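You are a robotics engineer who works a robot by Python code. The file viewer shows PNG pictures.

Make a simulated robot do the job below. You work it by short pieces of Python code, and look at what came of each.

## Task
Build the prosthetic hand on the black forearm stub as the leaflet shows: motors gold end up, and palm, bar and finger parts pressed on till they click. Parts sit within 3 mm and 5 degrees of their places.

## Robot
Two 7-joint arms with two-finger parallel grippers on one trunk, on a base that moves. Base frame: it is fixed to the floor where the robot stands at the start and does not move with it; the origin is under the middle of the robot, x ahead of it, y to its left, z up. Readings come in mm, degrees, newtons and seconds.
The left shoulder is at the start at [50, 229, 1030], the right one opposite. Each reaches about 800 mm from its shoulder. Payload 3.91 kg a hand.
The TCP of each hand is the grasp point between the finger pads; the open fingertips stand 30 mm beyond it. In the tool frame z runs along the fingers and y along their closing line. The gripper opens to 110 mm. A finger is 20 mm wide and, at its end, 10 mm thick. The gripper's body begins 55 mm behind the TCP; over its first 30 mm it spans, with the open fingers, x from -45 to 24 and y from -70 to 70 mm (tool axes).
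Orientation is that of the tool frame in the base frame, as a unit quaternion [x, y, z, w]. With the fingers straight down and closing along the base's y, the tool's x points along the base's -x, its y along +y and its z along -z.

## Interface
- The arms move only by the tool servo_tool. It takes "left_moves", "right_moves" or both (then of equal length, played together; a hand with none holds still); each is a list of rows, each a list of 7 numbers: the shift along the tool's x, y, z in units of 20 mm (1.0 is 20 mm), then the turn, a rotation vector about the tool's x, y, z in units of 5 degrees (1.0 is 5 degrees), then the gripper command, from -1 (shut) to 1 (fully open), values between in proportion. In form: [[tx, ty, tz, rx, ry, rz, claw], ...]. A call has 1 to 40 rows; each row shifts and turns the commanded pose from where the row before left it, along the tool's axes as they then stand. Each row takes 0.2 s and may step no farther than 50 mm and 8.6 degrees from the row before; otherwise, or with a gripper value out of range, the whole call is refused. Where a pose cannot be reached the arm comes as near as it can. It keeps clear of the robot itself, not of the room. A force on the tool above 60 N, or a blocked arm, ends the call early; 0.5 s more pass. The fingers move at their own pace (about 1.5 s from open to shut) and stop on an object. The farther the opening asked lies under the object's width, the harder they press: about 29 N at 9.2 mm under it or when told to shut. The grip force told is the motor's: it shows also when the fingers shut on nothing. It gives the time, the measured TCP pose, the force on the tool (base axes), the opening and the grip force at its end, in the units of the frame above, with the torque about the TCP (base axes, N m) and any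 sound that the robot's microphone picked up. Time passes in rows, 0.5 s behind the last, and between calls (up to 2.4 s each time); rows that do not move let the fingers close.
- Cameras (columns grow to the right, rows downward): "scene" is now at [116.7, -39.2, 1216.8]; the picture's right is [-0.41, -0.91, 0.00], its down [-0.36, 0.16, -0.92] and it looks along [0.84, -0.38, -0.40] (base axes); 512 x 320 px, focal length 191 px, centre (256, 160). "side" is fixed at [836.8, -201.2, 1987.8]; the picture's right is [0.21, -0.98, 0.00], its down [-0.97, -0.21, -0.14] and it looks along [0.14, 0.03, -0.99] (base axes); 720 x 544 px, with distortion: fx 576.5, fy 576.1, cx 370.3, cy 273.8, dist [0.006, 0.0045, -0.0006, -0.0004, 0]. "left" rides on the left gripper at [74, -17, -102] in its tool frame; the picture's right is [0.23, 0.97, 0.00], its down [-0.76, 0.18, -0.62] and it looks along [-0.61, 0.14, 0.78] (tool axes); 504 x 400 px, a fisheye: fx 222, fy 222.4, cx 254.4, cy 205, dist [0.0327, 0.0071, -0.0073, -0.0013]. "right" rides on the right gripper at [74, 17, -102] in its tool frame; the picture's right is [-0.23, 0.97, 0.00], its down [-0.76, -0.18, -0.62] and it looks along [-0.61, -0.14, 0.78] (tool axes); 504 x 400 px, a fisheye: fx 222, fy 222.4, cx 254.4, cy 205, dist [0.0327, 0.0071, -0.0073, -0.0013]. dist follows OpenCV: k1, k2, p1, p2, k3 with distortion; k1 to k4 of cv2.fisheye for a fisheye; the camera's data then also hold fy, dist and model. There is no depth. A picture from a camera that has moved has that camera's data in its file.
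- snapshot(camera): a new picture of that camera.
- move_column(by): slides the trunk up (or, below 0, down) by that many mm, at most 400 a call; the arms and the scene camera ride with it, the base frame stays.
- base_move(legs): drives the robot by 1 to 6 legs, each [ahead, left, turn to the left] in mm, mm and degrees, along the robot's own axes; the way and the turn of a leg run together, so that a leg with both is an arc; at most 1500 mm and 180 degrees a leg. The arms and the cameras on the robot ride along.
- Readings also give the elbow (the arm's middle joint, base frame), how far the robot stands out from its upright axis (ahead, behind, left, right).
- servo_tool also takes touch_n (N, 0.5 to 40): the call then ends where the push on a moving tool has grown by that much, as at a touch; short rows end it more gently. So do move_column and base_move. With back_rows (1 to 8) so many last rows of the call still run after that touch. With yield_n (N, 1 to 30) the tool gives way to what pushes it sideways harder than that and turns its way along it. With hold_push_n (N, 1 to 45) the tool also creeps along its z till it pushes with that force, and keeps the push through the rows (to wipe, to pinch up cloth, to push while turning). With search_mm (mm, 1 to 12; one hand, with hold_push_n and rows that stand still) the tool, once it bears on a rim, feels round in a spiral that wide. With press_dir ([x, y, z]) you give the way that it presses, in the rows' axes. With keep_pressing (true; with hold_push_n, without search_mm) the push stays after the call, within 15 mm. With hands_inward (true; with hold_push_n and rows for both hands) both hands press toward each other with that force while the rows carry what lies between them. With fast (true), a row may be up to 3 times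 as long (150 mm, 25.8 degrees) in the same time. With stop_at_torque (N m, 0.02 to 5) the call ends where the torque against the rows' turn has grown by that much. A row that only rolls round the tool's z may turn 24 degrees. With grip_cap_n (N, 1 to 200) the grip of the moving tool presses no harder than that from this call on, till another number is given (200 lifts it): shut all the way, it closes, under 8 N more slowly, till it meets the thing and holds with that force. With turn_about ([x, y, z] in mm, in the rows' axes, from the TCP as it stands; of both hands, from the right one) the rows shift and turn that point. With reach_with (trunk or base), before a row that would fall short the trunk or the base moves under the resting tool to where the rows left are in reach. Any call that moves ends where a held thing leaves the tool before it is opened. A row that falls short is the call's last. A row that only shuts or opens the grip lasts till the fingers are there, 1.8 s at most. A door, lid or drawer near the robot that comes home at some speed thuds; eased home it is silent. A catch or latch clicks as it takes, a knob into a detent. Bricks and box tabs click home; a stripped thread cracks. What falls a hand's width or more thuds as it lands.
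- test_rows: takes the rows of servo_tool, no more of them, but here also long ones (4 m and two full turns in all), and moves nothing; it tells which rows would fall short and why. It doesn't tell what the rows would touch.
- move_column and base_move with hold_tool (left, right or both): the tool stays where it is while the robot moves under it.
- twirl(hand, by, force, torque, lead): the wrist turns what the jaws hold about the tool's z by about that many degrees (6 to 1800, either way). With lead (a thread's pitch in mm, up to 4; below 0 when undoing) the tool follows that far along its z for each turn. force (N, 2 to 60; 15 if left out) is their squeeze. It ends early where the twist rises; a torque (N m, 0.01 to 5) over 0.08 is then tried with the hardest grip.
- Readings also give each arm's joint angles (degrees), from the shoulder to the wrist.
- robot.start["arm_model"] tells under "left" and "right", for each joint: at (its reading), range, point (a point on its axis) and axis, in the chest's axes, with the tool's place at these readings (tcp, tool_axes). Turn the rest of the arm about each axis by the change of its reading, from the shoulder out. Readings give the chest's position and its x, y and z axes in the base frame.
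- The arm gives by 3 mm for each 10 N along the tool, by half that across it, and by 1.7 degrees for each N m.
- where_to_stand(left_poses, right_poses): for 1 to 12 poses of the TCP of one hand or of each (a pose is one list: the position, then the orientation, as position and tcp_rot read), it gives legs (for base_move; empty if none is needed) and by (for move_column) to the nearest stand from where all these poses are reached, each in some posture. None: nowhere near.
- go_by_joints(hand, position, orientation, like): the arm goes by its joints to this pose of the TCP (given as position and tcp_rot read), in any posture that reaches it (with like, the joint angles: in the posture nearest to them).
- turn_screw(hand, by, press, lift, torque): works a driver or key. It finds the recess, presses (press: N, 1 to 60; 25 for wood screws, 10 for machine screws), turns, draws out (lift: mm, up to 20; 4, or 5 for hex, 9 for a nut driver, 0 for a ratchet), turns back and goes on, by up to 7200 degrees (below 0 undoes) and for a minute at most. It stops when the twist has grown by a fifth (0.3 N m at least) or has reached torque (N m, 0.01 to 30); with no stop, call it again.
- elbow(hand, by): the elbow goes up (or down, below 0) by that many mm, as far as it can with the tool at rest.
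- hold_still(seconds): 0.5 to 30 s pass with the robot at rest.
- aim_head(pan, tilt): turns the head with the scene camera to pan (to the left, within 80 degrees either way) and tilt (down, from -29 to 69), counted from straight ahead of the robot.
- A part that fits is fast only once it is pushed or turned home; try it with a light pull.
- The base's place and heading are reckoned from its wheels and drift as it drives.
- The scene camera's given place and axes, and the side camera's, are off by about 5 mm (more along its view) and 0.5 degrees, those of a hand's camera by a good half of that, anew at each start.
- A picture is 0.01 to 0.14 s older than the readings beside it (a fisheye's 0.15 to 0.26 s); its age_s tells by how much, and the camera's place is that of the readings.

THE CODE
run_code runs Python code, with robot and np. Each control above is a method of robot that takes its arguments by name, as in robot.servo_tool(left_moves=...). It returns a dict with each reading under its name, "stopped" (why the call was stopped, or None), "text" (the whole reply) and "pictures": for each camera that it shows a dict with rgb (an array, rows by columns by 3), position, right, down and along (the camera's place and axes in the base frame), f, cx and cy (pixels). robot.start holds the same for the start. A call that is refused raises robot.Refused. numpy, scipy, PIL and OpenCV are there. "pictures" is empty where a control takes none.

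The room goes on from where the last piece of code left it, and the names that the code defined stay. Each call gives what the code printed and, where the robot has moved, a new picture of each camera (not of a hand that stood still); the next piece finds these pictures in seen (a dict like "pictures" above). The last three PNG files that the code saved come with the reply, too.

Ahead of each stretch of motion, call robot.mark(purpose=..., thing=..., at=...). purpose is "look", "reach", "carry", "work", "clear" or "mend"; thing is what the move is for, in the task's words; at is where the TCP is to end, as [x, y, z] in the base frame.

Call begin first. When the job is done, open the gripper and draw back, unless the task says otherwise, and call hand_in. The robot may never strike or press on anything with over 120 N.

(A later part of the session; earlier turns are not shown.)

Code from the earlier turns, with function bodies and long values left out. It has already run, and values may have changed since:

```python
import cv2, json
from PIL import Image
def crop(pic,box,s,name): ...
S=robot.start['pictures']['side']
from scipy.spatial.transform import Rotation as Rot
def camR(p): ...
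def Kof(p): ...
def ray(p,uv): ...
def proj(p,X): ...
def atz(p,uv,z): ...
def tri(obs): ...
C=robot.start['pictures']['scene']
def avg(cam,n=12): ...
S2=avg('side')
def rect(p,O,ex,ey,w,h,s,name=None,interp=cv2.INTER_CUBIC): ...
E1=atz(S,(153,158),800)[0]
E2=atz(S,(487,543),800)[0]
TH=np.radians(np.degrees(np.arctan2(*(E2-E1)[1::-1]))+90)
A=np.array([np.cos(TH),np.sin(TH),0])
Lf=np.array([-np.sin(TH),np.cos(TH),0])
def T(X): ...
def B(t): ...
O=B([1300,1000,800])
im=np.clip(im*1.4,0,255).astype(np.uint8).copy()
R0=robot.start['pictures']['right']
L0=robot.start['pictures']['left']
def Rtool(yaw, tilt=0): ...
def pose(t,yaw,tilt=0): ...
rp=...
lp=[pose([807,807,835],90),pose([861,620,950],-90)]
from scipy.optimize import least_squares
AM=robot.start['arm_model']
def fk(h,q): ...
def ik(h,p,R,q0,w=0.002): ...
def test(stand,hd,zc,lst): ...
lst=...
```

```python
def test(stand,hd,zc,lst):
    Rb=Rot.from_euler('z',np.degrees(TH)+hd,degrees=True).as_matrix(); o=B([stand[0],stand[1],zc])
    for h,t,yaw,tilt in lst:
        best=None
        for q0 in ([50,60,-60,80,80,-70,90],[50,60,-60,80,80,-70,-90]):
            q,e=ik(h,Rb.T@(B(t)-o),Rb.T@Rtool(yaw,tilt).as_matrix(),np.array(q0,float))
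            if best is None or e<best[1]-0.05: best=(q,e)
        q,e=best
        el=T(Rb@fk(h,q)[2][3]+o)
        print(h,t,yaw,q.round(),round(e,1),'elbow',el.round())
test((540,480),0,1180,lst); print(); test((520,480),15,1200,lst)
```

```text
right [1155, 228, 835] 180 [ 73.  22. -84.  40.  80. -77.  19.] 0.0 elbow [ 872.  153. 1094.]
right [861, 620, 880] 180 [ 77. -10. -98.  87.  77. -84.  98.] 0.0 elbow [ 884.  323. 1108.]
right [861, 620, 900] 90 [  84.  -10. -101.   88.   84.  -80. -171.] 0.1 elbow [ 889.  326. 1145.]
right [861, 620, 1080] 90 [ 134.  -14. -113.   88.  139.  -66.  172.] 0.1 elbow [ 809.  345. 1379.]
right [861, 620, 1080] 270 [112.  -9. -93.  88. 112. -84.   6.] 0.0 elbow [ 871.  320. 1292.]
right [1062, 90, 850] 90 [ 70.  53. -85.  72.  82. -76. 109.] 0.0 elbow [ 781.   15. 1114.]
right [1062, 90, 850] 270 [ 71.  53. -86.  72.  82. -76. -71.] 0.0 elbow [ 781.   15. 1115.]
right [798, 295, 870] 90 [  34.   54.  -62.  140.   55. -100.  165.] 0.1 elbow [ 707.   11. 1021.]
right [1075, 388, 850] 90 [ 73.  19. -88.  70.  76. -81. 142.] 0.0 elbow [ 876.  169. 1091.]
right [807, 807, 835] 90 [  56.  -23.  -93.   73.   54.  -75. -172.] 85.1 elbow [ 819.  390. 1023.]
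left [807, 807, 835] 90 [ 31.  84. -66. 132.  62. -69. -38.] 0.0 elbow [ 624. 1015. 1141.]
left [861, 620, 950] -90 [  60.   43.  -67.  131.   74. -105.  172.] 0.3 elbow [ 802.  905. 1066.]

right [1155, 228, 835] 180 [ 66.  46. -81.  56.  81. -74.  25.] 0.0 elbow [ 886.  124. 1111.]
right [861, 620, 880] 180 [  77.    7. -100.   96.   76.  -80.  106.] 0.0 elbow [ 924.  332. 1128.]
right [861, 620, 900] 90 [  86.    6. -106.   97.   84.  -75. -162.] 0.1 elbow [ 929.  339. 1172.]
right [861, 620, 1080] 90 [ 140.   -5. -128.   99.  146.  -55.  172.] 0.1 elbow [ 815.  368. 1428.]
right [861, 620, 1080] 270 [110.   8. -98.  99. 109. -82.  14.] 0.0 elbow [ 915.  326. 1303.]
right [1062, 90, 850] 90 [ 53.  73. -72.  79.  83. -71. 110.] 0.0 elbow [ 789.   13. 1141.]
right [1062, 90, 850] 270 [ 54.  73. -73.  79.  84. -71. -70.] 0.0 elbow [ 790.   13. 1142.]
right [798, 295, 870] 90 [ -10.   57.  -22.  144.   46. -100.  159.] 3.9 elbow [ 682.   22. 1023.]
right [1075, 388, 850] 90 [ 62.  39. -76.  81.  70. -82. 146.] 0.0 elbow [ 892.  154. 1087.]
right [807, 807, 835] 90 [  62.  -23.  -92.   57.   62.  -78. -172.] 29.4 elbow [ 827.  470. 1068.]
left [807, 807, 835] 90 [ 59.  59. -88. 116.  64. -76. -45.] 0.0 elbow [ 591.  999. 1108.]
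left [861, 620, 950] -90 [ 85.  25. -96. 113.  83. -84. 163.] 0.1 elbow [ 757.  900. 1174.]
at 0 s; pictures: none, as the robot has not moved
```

```python
for uv in [(0,441),(120,338),(226,250)]: print('skirt floor',T(atz(S,uv,0)[0]))
for uv in [(0,420),(120,320),(215,240)]: print('skirt top',T(atz(S,uv,80)[0]))
def swivel(h,p,R,n=36):
    # all elbow swivels; returns list of (angle,q,elbow)
    lo,hi=np.array(AM[h]['range']).T; sh=np.array(AM[h]['point'][1]); wr=p-R[:,2]*190
    d=np.linalg.norm(wr-sh); u=(wr-sh)/d; l1,l2=310.7,300.6
    if d>609: return []
    x=(d*d+l1*l1-l2*l2)/(2*d); r=np.sqrt(l1*l1-x*x); e1=np.array([0,0,-1.]); e1-=u*(e1@u); e1/=np.linalg.norm(e1); e2=np.cross(u,e1)*(1 if h=='left' else -1)
    out=[]; q=np.array([20,30,-20,80,40,-70,0.])
    for a in range(0,181,15):
        el=sh+u*x+r*(np.cos(np.radians(a))*e1+np.sin(np.radians(a))*e2)
        def f(q):
            pp,RR,pts=fk(h,q); return np.r_[pp-p,200*Rot.from_matrix(RR@R.T).as_rotvec(),pts[3]-el]
        rr=least_squares(f,q,max_nfev=40); q=rr.x; qq=(q+180)%360-180
        out.append((a,qq,el,np.minimum(qq-lo,hi-qq).min(),np.linalg.norm(rr.fun)))
    return out
def test2(stand,hd,zc,lst):
    Rb=Rot.from_euler('z',np.degrees(TH)+hd,degrees=True).as_matrix(); o=B([stand[0],stand[1],zc])
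    for h,t,yaw,tilt in lst:
        r=[x for x in swivel(h,Rb.T@(B(t)-o),Rb.T@Rtool(yaw,tilt).as_matrix()) if x[3]>2 and x[4]<15]
        if not r: print(h,t,yaw,'NONE'); continue
        b=max(r,key=lambda x:x[3])
        print(h,t,yaw,'swivel',r[0][0],r[-1][0],'best',b[0],b[1].round(),'m',b[3].round(),'elb lo',T(Rb@r[0][2]+o).round(),'best',T(Rb@b[2]+o).round())
lst=[('right',[1155,228,835],200,0),('right',[861,620,880],270,0),('right',[861,620,1080],270,0),('right',[1062,90,850],270,0),('right',[798,295,870],270,0),('right',[1075,388,850],270,0),('right',[807,807,835],90,0),('left',[807,807,835],270,0),('left',[807,807,835],90,0),('left',[861,620,950],90,0),('left',[861,620,950],270,0)]
for st,hd,zc in [((510,470),15,1220),((480,480),25,1220),((520,420),15,1250)]:
    print(st,hd,zc); test2(st,hd,zc,lst)
```

```text
skirt floor [-313.38  937.74    0.  ]
skirt floor [194.62 943.25   0.  ]
skirt floor [660.93 939.44   0.  ]
skirt top [-229.92  966.27   80.  ]
skirt top [255.28 965.17  80.  ]
skirt top [660.46 965.83  80.  ]
(510, 470) 15 1220
right [1155, 228, 835] 200 swivel 0 135 best 105 [  74.   41. -101.   48.   95.  -66.    3.] m 46.0 elb lo [ 855.  247. 1020.] best [ 894.  141. 1147.]
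right [861, 620, 880] 270 swivel 30 150 best 90 [  76.    5. -102.   90.   76.  -77.   14.] m 28.0 elb lo [794. 342. 977.] best [ 910.  333. 1143.]
right [861, 620, 1080] 270 swivel 75 165 best 105 [106.   6. -97.  97. 105. -83.  13.] m 29.0 elb lo [ 918.  336. 1191.] best [ 911.  325. 1301.]
right [1062, 90, 850] 270 swivel 0 120 best 105 [ 66.  70. -91.  75.  88. -65. -70.] m 50.0 elb lo [789. 195. 970.] best [ 801.   16. 1169.]
right [798, 295, 870] 270 swivel 45 105 best 45 [ -15.   40.  -15.  141.   34. -108.  -34.] m 3.0 elb lo [625.  62. 982.] best [625.  62. 982.]
right [1075, 388, 850] 270 swivel 0 135 best 90 [ 69.  37. -90.  75.  77. -74. -34.] m 41.0 elb lo [794. 310. 969.] best [ 897.  162. 1128.]
right [807, 807, 835] 90 NONE
left [807, 807, 835] 270 swivel 30 120 best 105 [  78.   55. -113.  111.   70.  -62.  138.] m 33.0 elb lo [520. 838. 940.] best [ 617.  988. 1172.]
left [807, 807, 835] 90 swivel 30 120 best 105 [  78.   55. -113.  111.   70.  -62.  -42.] m 33.0 elb lo [520. 838. 940.] best [ 617.  988. 1172.]
left [861, 620, 950] 90 swivel 60 150 best 105 [  95.   24. -111.  111.   88.  -71.  -18.] m 33.0 elb lo [ 710.  868. 1061.] best [ 753.  882. 1239.]
left [861, 620, 950] 270 swivel 60 150 best 75 [ 69.  26. -82. 111.  72. -95. 157.] m 15.0 elb lo [ 710.  868. 1061.] best [ 727.  888. 1118.]
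(480, 480) 25 1220
right [1155, 228, 835] 200 swivel 0 135 best 105 [ 69.  54. -94.  49.  95. -66.  -0.] m 47.0 elb lo [ 857.  265. 1018.] best [ 890.  155. 1147.]
right [861, 620, 880] 270 swivel 45 135 best 90 [  76.   20. -100.   98.   74.  -77.   15.] m 38.0 elb lo [838. 329. 999.] best [ 920.  334. 1143.]
right [861, 620, 1080] 270 swivel 75 150 best 120 [ 119.   18. -114.  104.  115.  -71.   11.] m 33.0 elb lo [ 928.  339. 1187.] best [ 897.  335. 1359.]
right [1062, 90, 850] 270 swivel 0 120 best 105 [ 35.  80. -59.  72.  89. -65. -75.] m 50.0 elb lo [796. 213. 975.] best [ 794.   40. 1167.]
right [798, 295, 870] 270 swivel 45 105 best 45 [ -30.   32.    8.  142.   33. -108.  -44.] m 2.0 elb lo [587.  94. 984.] best [587.  94. 984.]
right [1075, 388, 850] 270 swivel 0 135 best 105 [  78.   50. -106.   79.   87.  -64.  -34.] m 41.0 elb lo [791. 329. 962.] best [ 906.  177. 1171.]
right [807, 807, 835] 90 NONE
left [807, 807, 835] 270 swivel 0 135 best 90 [ 67.  38. -96.  96.  69. -73. 128.] m 42.0 elb lo [532. 735. 928.] best [ 570.  966. 1119.]
left [807, 807, 835] 90 swivel 0 135 best 90 [ 67.  38. -96.  96.  69. -73. -52.] m 42.0 elb lo [532. 735. 928.] best [ 570.  966. 1119.]
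left [861, 620, 950] 90 swivel 60 150 best 90 [ 83.   9. -96.  93.  82. -83. -30.] m 32.0 elb lo [ 669.  843. 1077.] best [ 693.  866. 1179.]
left [861, 620, 950] 270 swivel 60 150 best 120 [ 103.    3. -120.   93.  103.  -61.  148.] m 24.0 elb lo [ 669.  843. 1077.] best [ 706.  835. 1281.]
(520, 420) 15 1250
right [1155, 228, 835] 200 swivel 0 135 best 90 [ 64.  36. -84.  48.  80. -69.   8.] m 46.0 elb lo [ 855.  219. 1038.] best [ 899.  114. 1135.]
right [861, 620, 880] 270 swivel 15 135 best 75 [ 64.  -4. -94.  77.  65. -83.   8.] m 19.0 elb lo [ 756.  347. 1002.] best [ 884.  324. 1116.]
right [861, 620, 1080] 270 swivel 60 150 best 90 [ 92.  -3. -88.  87.  92. -92.  15.] m 20.0 elb lo [ 896.  341. 1163.] best [ 917.  325. 1260.]
right [1062, 90, 850] 270 swivel 0 120 best 105 [ 63.  66. -92.  79.  84. -62. -61.] m 53.0 elb lo [778. 170. 981.] best [ 823.  -21. 1184.]
right [798, 295, 870] 270 swivel 30 120 best 45 [  -3.   42.  -37.  135.   31. -103.  -21.] m 9.0 elb lo [629.  60. 979.] best [ 682.   22. 1010.]
right [1075, 388, 850] 270 swivel 0 135 best 90 [ 68.  28. -93.  69.  76. -71. -31.] m 44.0 elb lo [798. 279. 999.] best [ 914.  156. 1143.]
right [807, 807, 835] 90 NONE
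left [807, 807, 835] 270 swivel 0 120 best 105 [  68.   60. -106.  105.   68.  -60.  127.] m 39.0 elb lo [550. 675. 943.] best [ 592.  946. 1183.]
left [807, 807, 835] 90 swivel 0 120 best 105 [  68.   60. -106.  105.   68.  -60.  -53.] m 39.0 elb lo [550. 675. 943.] best [ 592.  946. 1183.]
left [861, 620, 950] 90 swivel 60 135 best 105 [  92.   32. -114.  113.   83.  -68.  -23.] m 31.0 elb lo [ 677.  849. 1076.] best [ 734.  868. 1253.]
left [861, 620, 950] 270 swivel 60 135 best 75 [ 63.  35. -80. 113.  67. -93. 150.] m 22.0 elb lo [ 677.  849. 1076.] best [ 697.  872. 1132.]
at 0 s; pictures: none, as the robot has not moved
```

```python
lst=[('right',[1155,228,835],200,0),('right',[1155,228,900],200,0),('right',[861,620,880],270,0),('right',[861,620,1080],270,0),('right',[1062,90,850],270,0),('right',[798,295,870],270,0),('right',[798,330,950],270,0),('right',[1075,388,850],270,0),('left',[807,807,835],90,0),('left',[861,620,950],270,0),('left',[861,620,1020],90,0)]
for st,hd,zc in [((430,410),30,1220),((440,420),24,1220)]:
    print(st,hd,zc); test2(st,hd,zc,lst)
```

```text
(430, 410) 30 1220
right [1155, 228, 835] 200 swivel 0 135 best 120 [  75.   43. -113.   30.  114.  -64.   -6.] m 28.0 elb lo [ 857.  233. 1065.] best [ 885.  181. 1149.]
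right [1155, 228, 900] 200 swivel 0 135 best 105 [  79.   51. -100.   43.   99.  -72.    1.] m 41.0 elb lo [ 856.  233. 1063.] best [ 881.  142. 1177.]
right [861, 620, 880] 270 swivel 0 135 best 90 [ 76.  15. -98.  80.  78. -77.   6.] m 38.0 elb lo [696. 389. 972.] best [ 874.  329. 1143.]
right [861, 620, 1080] 270 swivel 75 150 best 120 [ 115.   14. -115.   86.  117.  -74.    3.] m 32.0 elb lo [ 883.  330. 1196.] best [ 859.  328. 1342.]
right [1062, 90, 850] 270 swivel 0 120 best 105 [ 49.  77. -74.  68.  90. -65. -70.] m 50.0 elb lo [780. 177. 983.] best [ 799.   16. 1165.]
right [798, 295, 870] 270 swivel 45 105 best 105 [  77.   76. -116.  135.   58.  -66.    7.] m 9.0 elb lo [643.  51. 977.] best [ 813.   25. 1190.]
right [798, 330, 950] 270 swivel 60 105 best 105 [ 107.   69. -130.  141.   75.  -71.   12.] m 3.0 elb lo [ 760.   48. 1044.] best [ 835.   51. 1244.]
right [1075, 388, 850] 270 swivel 0 135 best 105 [  78.   42. -104.   63.   92.  -66.  -38.] m 43.0 elb lo [791. 300. 994.] best [ 889.  186. 1163.]
left [807, 807, 835] 90 swivel 0 135 best 90 [ 70.  27. -94.  71.  76. -72. -73.] m 43.0 elb lo [531. 700. 970.] best [ 530.  873. 1120.]
left [861, 620, 950] 270 swivel 45 150 best 90 [ 83.   6. -95.  75.  84. -83. 130.] m 29.0 elb lo [ 600.  747. 1061.] best [ 620.  796. 1179.]
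left [861, 620, 1020] 90 swivel 60 150 best 105 [  98.    5. -103.   77.  101.  -80.  -50.] m 28.0 elb lo [ 618.  777. 1128.] best [ 621.  795. 1260.]
(440, 420) 24 1220
right [1155, 228, 835] 200 swivel 0 135 best 120 [  74.   32. -114.   19.  117.  -67.  -11.] m 17.0 elb lo [ 862.  230. 1092.] best [ 876.  203. 1135.]
right [1155, 228, 900] 200 swivel 0 135 best 105 [  80.   42. -101.   37.  100.  -73.   -1.] m 35.0 elb lo [ 855.  230. 1077.] best [ 876.  153. 1174.]
right [861, 620, 880] 270 swivel 0 135 best 90 [ 76.   9. -99.  77.  79. -77.   4.] m 32.0 elb lo [693. 388. 978.] best [ 864.  328. 1143.]
right [861, 620, 1080] 270 swivel 75 150 best 105 [ 105.   10. -100.   83.  105.  -84.    5.] m 31.0 elb lo [ 873.  329. 1197.] best [ 867.  320. 1294.]
right [1062, 90, 850] 270 swivel 0 120 best 105 [ 63.  70. -88.  66.  91. -65. -71.] m 50.0 elb lo [778. 173. 988.] best [ 798.   18. 1164.]
right [798, 295, 870] 270 swivel 45 105 best 105 [  82.   69. -120.  133.   60.  -66.    6.] m 11.0 elb lo [645.  50. 976.] best [ 809.   25. 1191.]
right [798, 330, 950] 270 swivel 60 105 best 105 [ 103.   63. -124.  139.   76.  -71.   10.] m 5.0 elb lo [ 758.   48. 1044.] best [ 830.   50. 1244.]
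right [1075, 388, 850] 270 swivel 0 135 best 90 [ 70.  35. -87.  59.  80. -74. -41.] m 41.0 elb lo [ 791.  298. 1003.] best [ 872.  185. 1128.]
left [807, 807, 835] 90 swivel 0 135 best 90 [ 67.  38. -92.  83.  74. -73. -66.] m 42.0 elb lo [535. 704. 949.] best [ 539.  905. 1120.]
left [861, 620, 950] 270 swivel 45 150 best 105 [  93.   12. -108.   85.   94.  -73.  138.] m 34.0 elb lo [ 619.  771. 1045.] best [ 653.  819. 1228.]
left [861, 620, 1020] 90 swivel 60 150 best 105 [  99.   14. -104.   87.  100.  -79.  -43.] m 36.0 elb lo [ 642.  804. 1117.] best [ 646.  823. 1265.]
at 0 s; pictures: none, as the robot has not moved
```

```python
goal=B([435,412,0]); th=np.radians(np.degrees(TH)+28+0.1)
d=goal[:2]-np.array([-3,-0.9]); c,s=np.cos(np.radians(0.1)),np.sin(np.radians(0.1)); d=np.array([c*d[0]-s*d[1],s*d[0]+c*d[1]])
V=np.array([[np.sin(th),-(1-np.cos(th))],[1-np.cos(th),np.sin(th)]])/th
v=np.linalg.solve(V,d); print(v,np.degrees(th))
robot.mark(purpose='reach',thing='wrist ring (stand at the table)',at=list(map(float,B([885,323,1225]))))
r=robot.move_column(by=190); print(r['text'])
r=robot.base_move(legs=[[float(v[0]),float(v[1]),float(np.degrees(th))]]); print(r['text'])
```

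```text
[590.55 120.48] -7.924313982680895
time: 2.9
left_position: [416.1, -22.5, 1277.0]
left_tcp_rot: [0.0, 1.0, 0.001, 0.0]
left_contact_force: [0.0, 0.3, 0.6]
left_ft_torque: [0.03, -0.01, -0.01]
left_width: 110.1
left_gripper_force: 0.1
left_joint angles: [110.4, 4.6, -69.9, 75.0, 105.7, -115.3, 77.5]
left_elbow: [338.4, 234.0, 1333.6]
right_position: [351.6, -302.6, 1224.3]
right_tcp_rot: [-0.001, 1.0, 0.0, 0.0]
right_contact_force: [0.1, -0.2, 0.7]
right_ft_torque: [0.02, -0.05, 0.0]
right_width: 110.0
right_gripper_force: 0.0
right_joint angles: [-9.8, 127.4, 29.4, 113.9, 130.0, -88.5, 36.4]
right_elbow: [100.7, -468.7, 1408.8]
trunk travel left (down, up): [-440.0, 63.0]
robot x, y, heading: [-3.0, -0.9, -0.1]
stands out: [461.0, 295.0, 303.0, 544.0]
chest position: [0.3, -0.5, 1220.1]
chest axes: [[1.0, 0.0, -0.0001], [0.0, 1.0, 0.0], [0.0001, 0.0, 1.0]]
head pan, tilt: [-24.2, 23.5]
time: 6.6
left_position: [999.5, -2.6, 1275.8]
left_tcp_rot: [0.074, 0.997, 0.0, 0.001]
left_contact_force: [-0.1, -0.2, 0.1]
left_ft_torque: [0.03, 0.02, 0.0]
left_width: 110.1
left_gripper_force: 0.1
left_joint angles: [110.5, 4.6, -69.9, 74.9, 105.8, -115.3, 77.5]
left_elbow: [961.3, 262.2, 1332.2]
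right_position: [895.9, -271.0, 1224.5]
right_tcp_rot: [0.073, 0.997, 0.0, 0.0]
right_contact_force: [-0.2, -0.3, 0.6]
right_ft_torque: [-0.02, 0.01, -0.01]
right_width: 110.0
right_gripper_force: 0.0
right_joint angles: [-9.7, 127.4, 29.4, 113.8, 130.1, -88.5, 36.4]
right_elbow: [622.6, -399.5, 1409.9]
trunk travel left (down, up): [-439.0, 64.0]
robot x, y, heading: [590.2, 76.1, -8.6]
stands out: [461.0, 295.0, 302.0, 544.0]
chest position: [594.0, 80.5, 1219.8]
chest axes: [[0.9894, -0.1453, -0.0003], [0.1453, 0.9894, 0.0], [0.0003, -0.0001, 1.0]]
head pan, tilt: [-24.2, 23.5]
at 7 s; pictures: scene, right, left, side
```

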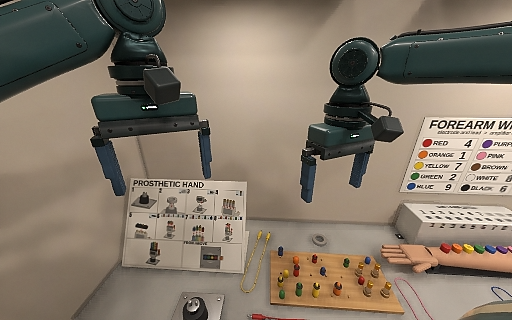

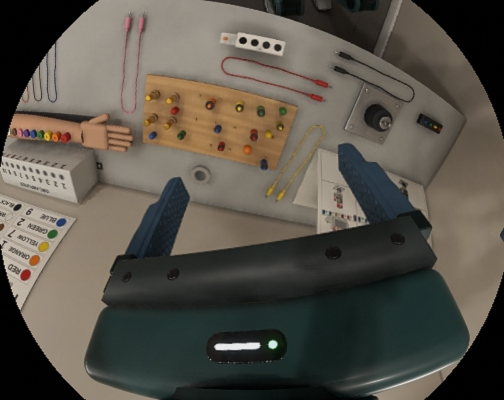

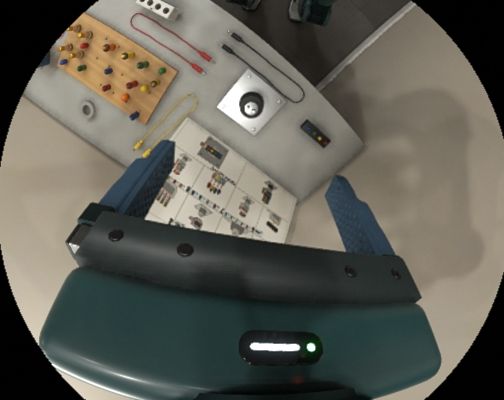

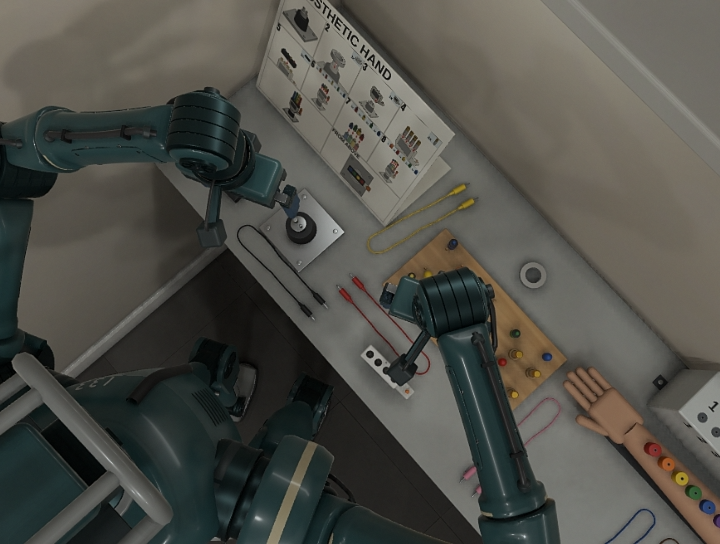

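```python
P={}
P['C1']=avg('scene',8); P['R1']=avg('right',8); P['L1']=avg('left',8)
crop(P['C1'],(115,170,260,280),9,'a.png')
crop(P['C1'],(260,225,410,320),9,'b.png')
crop(P['R1'],(135,20,310,195),7,'c.png')
```

```text
at 7 s; pictures: a.png, b.png, c.png
```

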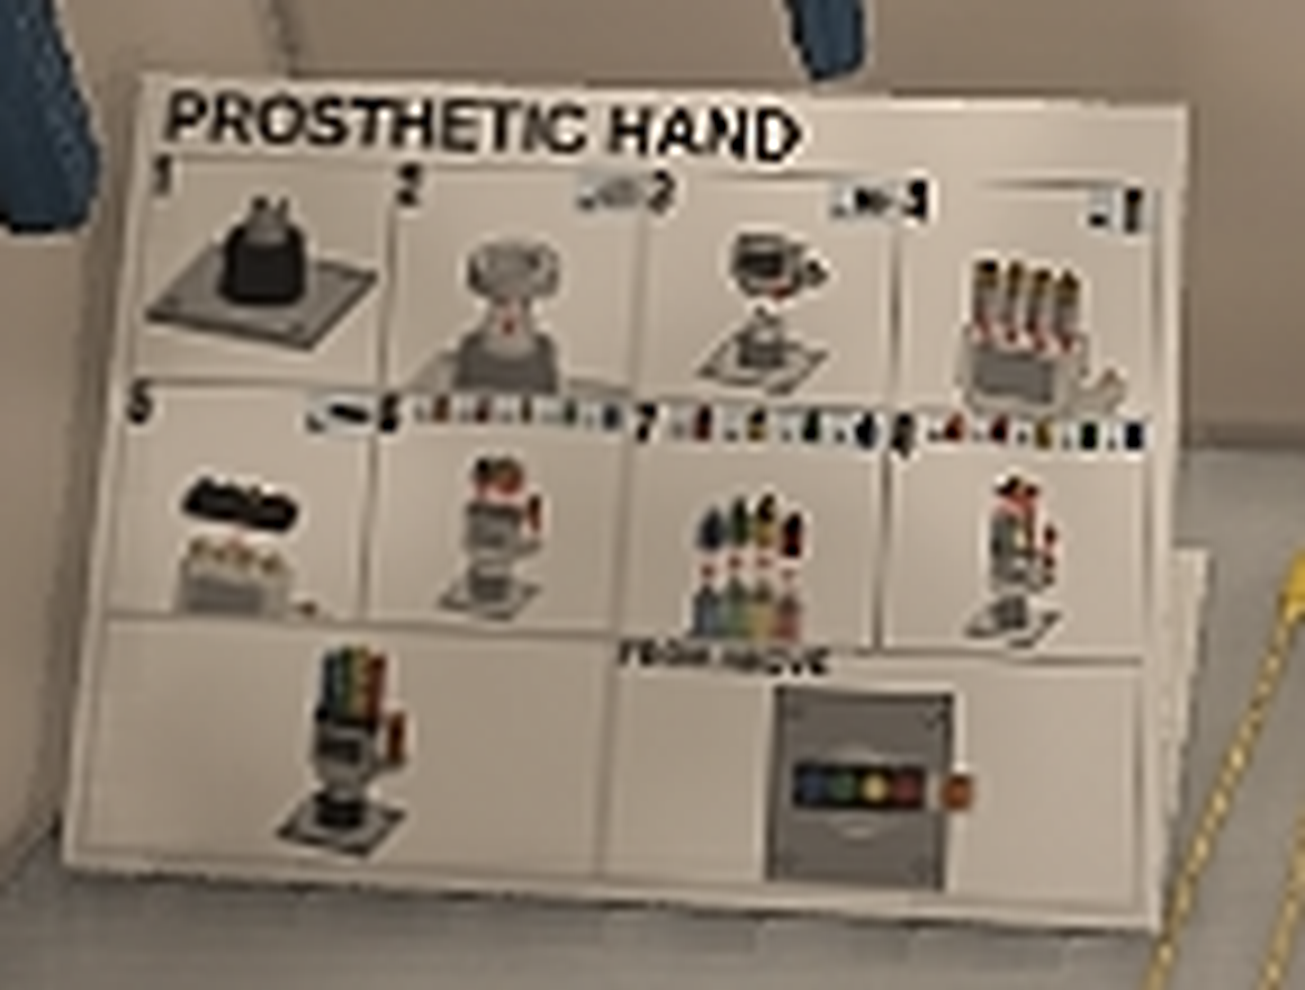

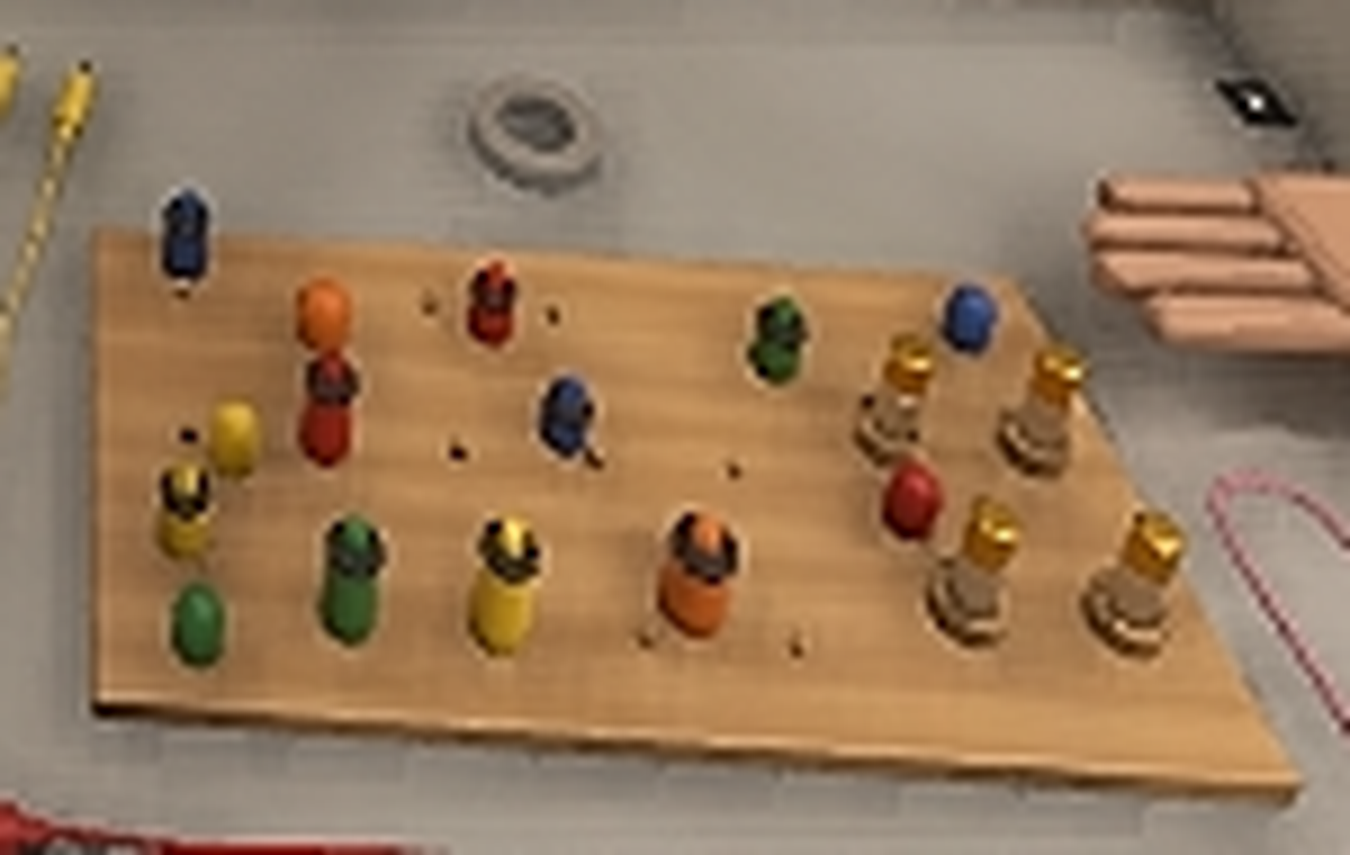

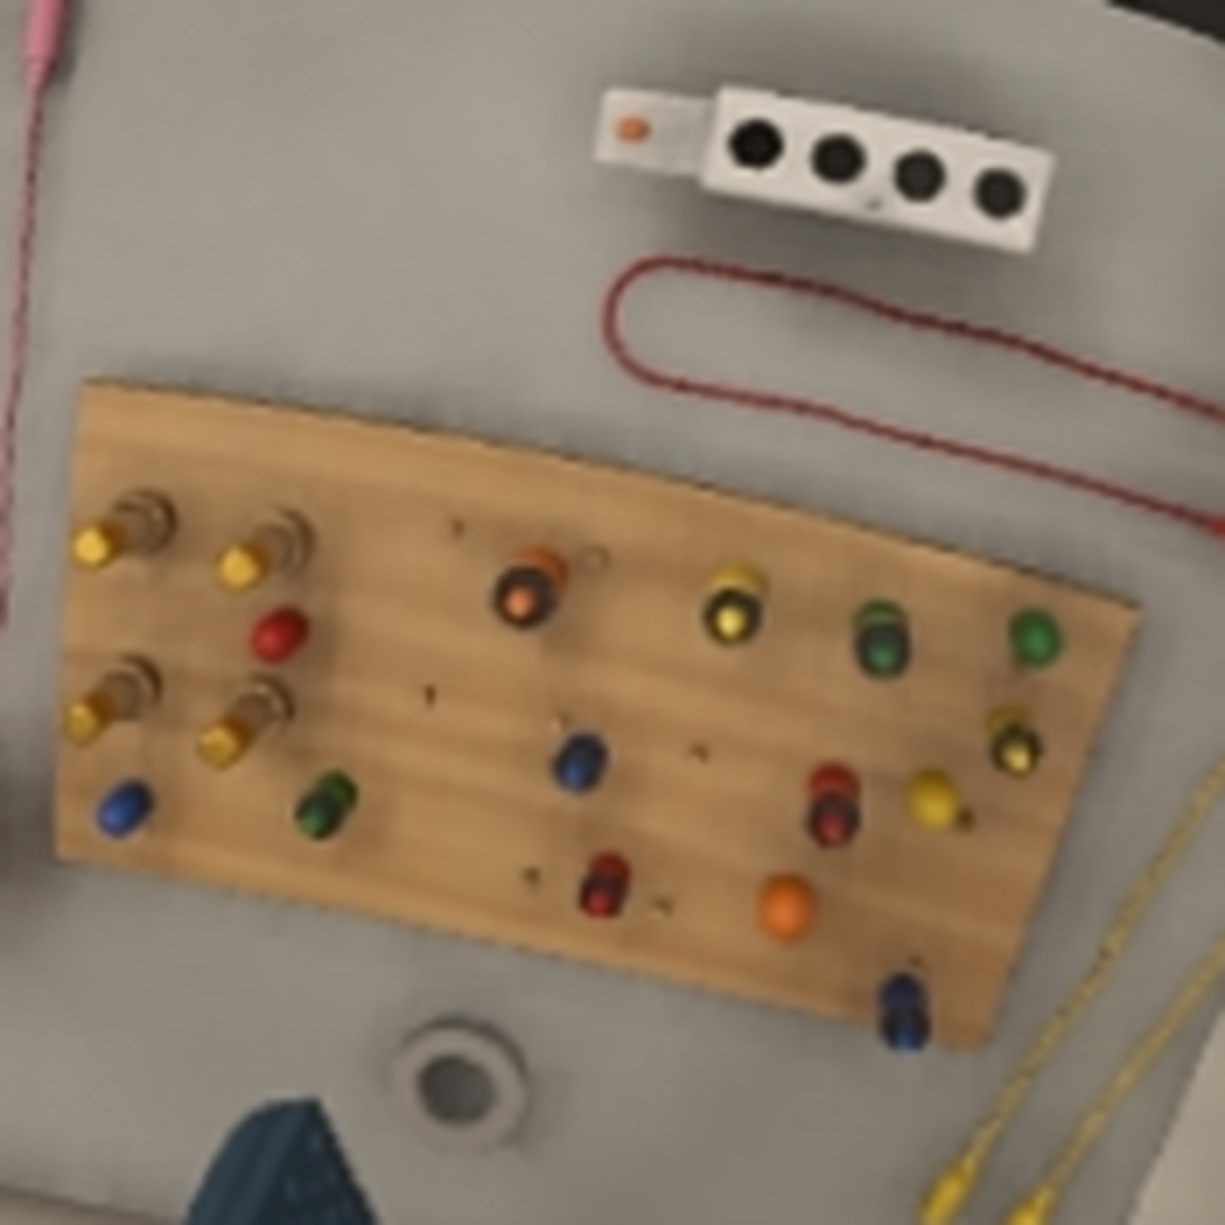

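```python
from scipy.spatial.transform import Slerp
last=r
def upd(r):
    global last; last=r; return r
def cur(h): return np.array(last[h+'_position'],float), Rot.from_quat(last[h+'_tcp_rot'])
def yawof(R):
    x=R.as_matrix()[:,0]; return np.degrees(np.arctan2(x@Lf,x@A))%360
def show(r=None,hs=('right',)):
    r=r or last
    for h in hs:
        R=Rot.from_quat(r[h+'_tcp_rot']); 
        print(h,'T',T(r[h+'_position']),'yaw %.2f'%yawof(R),'z',T(R.as_matrix()[:,2])[:2]*57.3,'F',T(r[h+'_contact_force']),'M',T(r[h+'_ft_torque']),'w',r[h+'_width'],'g',r[h+'_gripper_force'],'q',np.round(r[h+'_joint angles']),'elb',T(r[h+'_elbow']).round())
    ex=[l for l in r['text'].split('\n') if not any(l.startswith(k) for k in ('left_','right_','trunk','robot x','stands','chest','head','time'))]
    print('t',r['time'],'stopped',r['stopped'],ex)
def chest():
    return np.array(last['chest position'],float), np.array(last['chest axes'],float).T
def gw(w): return float(np.clip(w/55-1,-1,1))
def toq(h,t,R,seed):
    o,Rb=chest(); return ik(h,Rb.T@(B(t)-o),Rb.T@R.as_matrix(),np.array(seed,float))
def jpath(h,q0,q1,n=10):
    o,Rb=chest()
    for s in np.linspace(0,1,n+1):
        p,R,pts=fk(h,np.array(q0)*(1-s)+np.array(q1)*s); print(round(s,2),T(Rb@p+o).round(),T(Rb@R[:,2]),'elb',T(Rb@pts[3]+o).round())
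def plan(p0,R0,g0,wps,v=45,w=8.0,blend=35,acc=18,vend=None):
    """wps: list of (T pos, Rot or None, width or None). smooth rows"""
    Ps=[p0]; Rs=[R0]; Gs=[g0]
    for t,R,g in wps:
        Ps.append(B(t)); Rs.append(R if R is not None else Rs[-1]); Gs.append(gw(g) if g is not None else Gs[-1])
    Ps=np.array(Ps); n=len(Ps)
    seg=np.array([max(np.linalg.norm(Ps[i+1]-Ps[i]),np.degrees((Rs[i].inv()*Rs[i+1]).magnitude())*v/w,1e-3) for i in range(n-1)])
    cum=np.r_[0,np.cumsum(seg)]; sl=Slerp(cum,Rot.concatenate(Rs))
    def lin(s): return np.array([np.interp(s,cum,Ps[:,k]) for k in range(3)])
    def pos(s):
        for i in range(1,n-1):
            b=min(blend,seg[i-1]/2,seg[i]/2)
            if abs(s-cum[i])<b:
                u=(s-cum[i]+b)/(2*b); return (1-u)**2*lin(cum[i]-b)+2*u*(1-u)*Ps[i]+u*u*lin(cum[i]+b)
        return lin(s)
    Ltot=cum[-1]; N=1
    while True:
        k=np.arange(N); st=np.minimum(np.minimum(acc*(k+0.6),acc*0.7*(N-k-0.5)),v)
        if st.sum()>=Ltot: break
        N+=1
    ss=np.cumsum(st)/st.sum()*Ltot; ss[-1]=Ltot
    rows=[]; p,R=p0,R0
    for s in ss:
        s=min(s,Ltot); pn,Rn=pos(s),sl(s)
        rows.append(list(map(float,np.r_[R.inv().apply(pn-p)/20,np.degrees((R.inv()*Rn).as_rotvec())/5,np.interp(s,cum,Gs)])))
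        p,R=pn,Rn
    return rows
G={'left':1.0,'right':1.0}
def rowsfor(h,wps,**k):
    p,R=cur(h); return plan(p,R,G[h],wps,**k)
def run(left=None,right=None,**kw):
    if left and right:
        n=max(len(left),len(right))
        left=left+[[0]*6+[left[-1][6]]]*(n-len(left)); right=right+[[0]*6+[right[-1][6]]]*(n-len(right))
    a={}
    if left: a['left_moves']=left; G['left']=left[-1][6]
    if right: a['right_moves']=right; G['right']=right[-1][6]
    r=upd(robot.servo_tool(**a,**kw)); show(r,[h for h,x in (('left',left),('right',right)) if x]); return r
def mark(p,thing,t): robot.mark(purpose=p,thing=thing,at=[float(x) for x in B(t)])
def snap(name,cam,n=4):
    p=avg(cam,n)
    if cam in('left','right'): p['tcp']=cur(cam); p['w']=last[cam+'_width']
    p['cam']=cam; P[name]=p; return p
P['R1']['tcp']=cur('right'); P['R1']['w']=110; P['R1']['cam']='right'; P['L1']['tcp']=cur('left'); P['L1']['w']=110; P['L1']['cam']='left'
show(hs=('left','right'))
for nm,uv in (('R1',(135+458/7,20+1083/7)),('L1',(87.5,109)),('C1',(260+537/9,225+128/9))): print(nm,T(atz(P[nm],uv,812)[0]))
q1,e=toq('right',[1090,232,980],Rtool(190),[75,50,-95,60,90,-70,0]); print(q1,e)
jpath('right',last['right_joint angles'],q1)
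print(robot.test_rows(right_moves=rowsfor('right',[([1090,232,980],Rtool(190),80),([1155,228,900],None,None),([1155,228,835],None,None)]))['text'])
print(robot.test_rows(left_moves=rowsfor('left',[([790,790,1050],Rtool(120),60)]))['text'])
```

```text
left T [ 809.89  585.73 1275.8 ] yaw 207.53 z [0.1  0.06] F [ 0.04 -0.22  0.1 ] M [0.01 0.03 0.  ] w 110.1 g 0.1 q [ 110.    5.  -70.   75.  106. -115.   78.] elb [ 623.  777. 1332.]
right T [ 883.96  307.73 1224.5 ] yaw 207.65 z [0. 0.] F [ 0.01 -0.36  0.6 ] M [-0.02 -0.   -0.01] w 110.0 g 0.0 q [-10. 127.  29. 114. 130. -88.  36.] elb [ 738.   43. 1410.]
t 6.6 stopped None []
R1 [1139.24  223.06  812.  ]
L1 [1142.55  223.57  812.  ]
C1 [1140.93  214.58  812.  ]
[ 84.48  64.57 -91.21  74.85  89.31 -83.38  28.01] 0.010736968070182738
0.0 [ 885.  309. 1226.] [ 0.  0. -1.] elb [ 740.   45. 1410.]
0.1 [ 921.  259. 1225.] [ 0.04  0.09 -1.  ] elb [ 723.   12. 1385.]
0.2 [ 949.  212. 1210.] [ 0.06  0.16 -0.98] elb [ 713.  -14. 1353.]
0.3 [ 971.  175. 1182.] [ 0.07  0.22 -0.97] elb [ 710.  -32. 1317.]
0.4 [ 989.  152. 1144.] [ 0.06  0.27 -0.96] elb [ 715.  -40. 1281.]
0.5 [1004.  145. 1101.] [ 0.03  0.3  -0.95] elb [ 727.  -39. 1248.]
0.6 [1019.  153. 1059.] [-0.    0.31 -0.95] elb [ 746.  -30. 1220.]
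0.7 [1033.  171. 1023.] [-0.04  0.28 -0.96] elb [ 770.  -13. 1201.]
0.8 [1049.  194.  996.] [-0.06  0.22 -0.97] elb [ 795.    9. 1191.]
0.9 [1067.  216.  981.] [-0.05  0.13 -0.99] elb [ 820.   36. 1192.]
1.0 [1090.  232.  980.] [ 0.  0. -1.] elb [ 843.   64. 1205.]
right hand would fall short: row 10, 11, 12, 13, 14 (row 10: joint 1, 2 at its end (1 is at the shoulder); short by 17.0 mm and 0.0 degrees; another posture of the arm reaches the last pose; with reach_with the robot looks for a place from which the rows are in reach)
every row is in reach
at 7 s; pictures: scene, side
```

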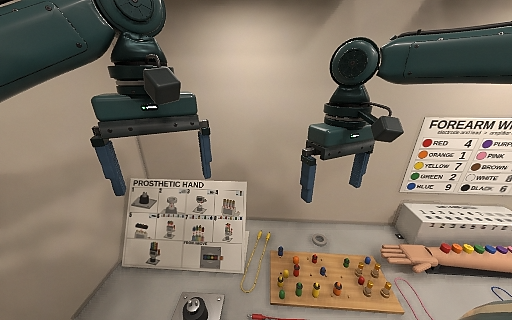

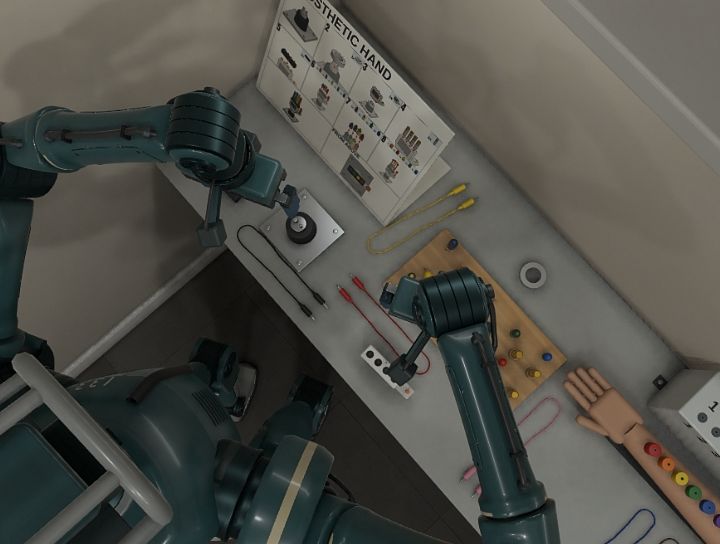

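```python
mark('reach','wrist ring',[1090,226,975])
r=upd(robot.aim_head(pan=-17,tilt=46))
r=upd(robot.go_by_joints(hand='right',position=list(map(float,B([1090,226,975]))),orientation=list(map(float,Rtool(188).as_quat())),like=list(map(float,q1)))); show(hs=('left','right'))
snap('R2','right'); snap('C2','scene')
crop(P['R2'],(0,0,504,260),3,'a.png')
```

```text
left T [ 809.88  586.09 1276.1 ] yaw 207.65 z [0.1  0.06] F [ 1.01 -0.38  0.3 ] M [ 0.    0.   -0.01] w 110.1 g 0.2 q [ 111.    4.  -70.   74.  106. -116.   77.] elb [ 624.  780. 1330.]
right T [1089.55  225.65  975.8 ] yaw 187.67 z [-0.04  0.11] F [-0.48  0.15 -0.6 ] M [ 0.01 -0.    0.02] w 110.0 g 0.0 q [ 82.  65. -87.  74.  88. -84.  30.] elb [ 841.   59. 1195.]
t 11.7 stopped None []
at 12 s; pictures: scene, right, side, a.png
```

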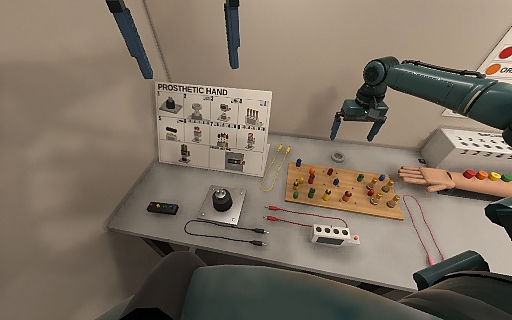

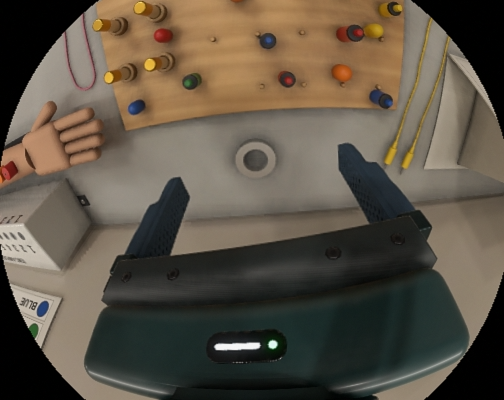

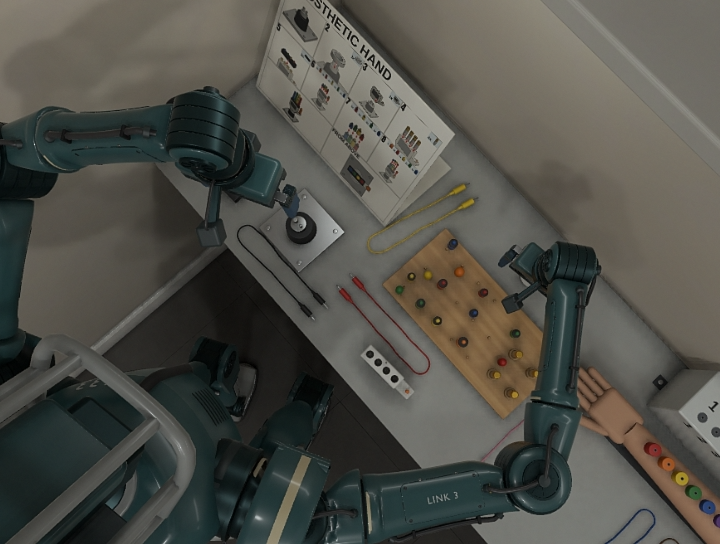

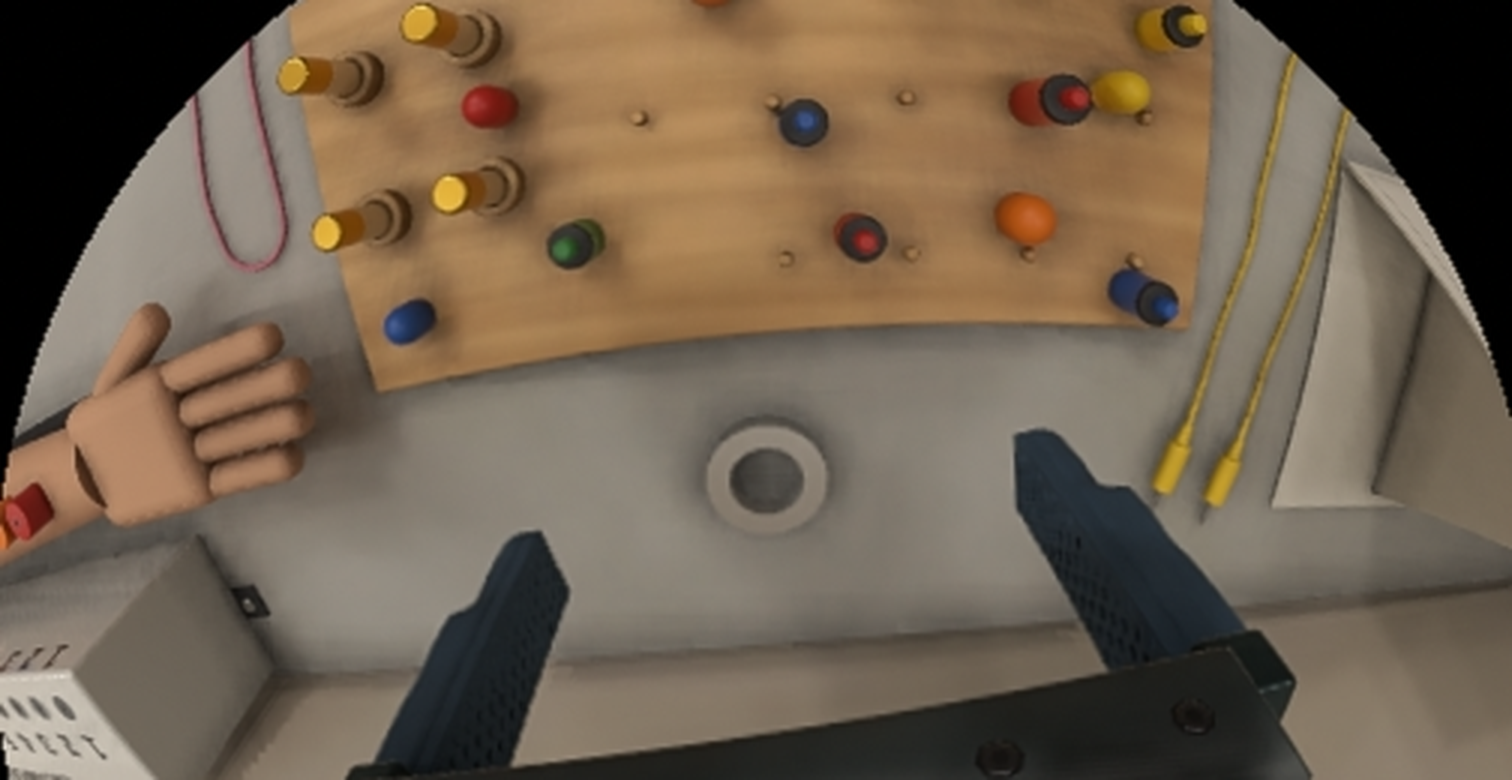

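```python
def mount(p):
    t,R=p['tcp']; return R.inv().apply(p['position']-t), (R.inv()*Rot.from_matrix(camR(p).T))
for n in ('R1','R2','L1'):
    m=mount(P[n]); print(n,m[0],m[1].as_matrix().T.round(4).tolist())
def view(p,box,s,name,lines=(),pts=(),gain=1.0,gamma=1.0,grid=True):
    x0,y0,x1,y1=box
    im=np.array(Image.fromarray(p['rgb']).crop(box).resize((int((x1-x0)*s),int((y1-y0)*s)),Image.BICUBIC)).astype(float)
    im=np.clip(255*(im*gain/255)**gamma,0,255).astype(np.uint8).copy()
    f=lambda uv:((np.array(uv)-[x0,y0]+OFF)*s*16).round().astype(np.int32)
    for L in lines: cv2.polylines(im,[f(proj(p,L))],False,(0,255,0),1,cv2.LINE_AA,4)
    for X in pts: cv2.circle(im,tuple(map(int,f(proj(p,X))[0])),32,(255,0,255),1,cv2.LINE_AA,4)
    if grid:
        st=10 if s>=5 else 20
        for u in range(-(-x0//st)*st,x1,st): cv2.line(im,(int((u-x0)*s),0),(int((u-x0)*s),8),(255,255,0)); cv2.putText(im,str(u),(int((u-x0)*s)+2,18),0,0.4,(255,255,0))
        for v in range(-(-y0//st)*st,y1,st): cv2.line(im,(0,int((v-y0)*s)),(8,int((v-y0)*s)),(255,255,0)); cv2.putText(im,str(v),(10,int((v-y0)*s)+4),0,0.4,(255,255,0))
    if name: Image.fromarray(im).save(name)
    return im
OFF=0.0
def dens(L,n=12):
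    L=np.array(L,float); return np.vstack([np.linspace(L[i],L[i+1],n) for i in range(len(L)-1)])
def fingerlines(p):
    t,R=p['tcp']; w=p['w']/2; out=[]
    for s in (1,-1):
        out.append(t+R.apply(dens([[10,s*w,-30],[10,s*w,30],[-10,s*w,30],[-10,s*w,-30]])))
        out.append(t+R.apply(dens([[10,s*w,30],[10,s*(w+10),30],[10,s*(w+10),0]])))
    return out
p=P['R2']; a=view(p,(110,160,210,270),8,None,fingerlines(p),gamma=0.6); b=view(p,(325,130,425,240),8,None,fingerlines(p),gamma=0.6)
Image.fromarray(np.hstack([a,b])).save('a.png')
view(p,(220,125,290,195),12,'b.png')
print(tri([(P['R1'],(135+458/7,20+1083/7)),(P['R2'],(767/3,478/3))]))
```

```text
R1 [  74.28   18.48 -101.5 ] [[-0.2283, 0.9736, -0.0006], [-0.7626, -0.1792, -0.6215], [-0.6052, -0.1414, 0.7834]]
R2 [  74.63   18.59 -102.73] [[-0.2274, 0.9738, 0.0027], [-0.763, -0.1764, -0.6219], [-0.6051, -0.1435, 0.7831]]
L1 [  72.03  -19.36 -101.85] [[0.2286, 0.9735, -0.0004], [-0.7636, 0.179, -0.6204], [-0.6039, 0.1421, 0.7843]]
(array([1070.4 , -506.78,  775.46]), [1.67, 1.67])
at 12 s; pictures: a.png, b.png
```

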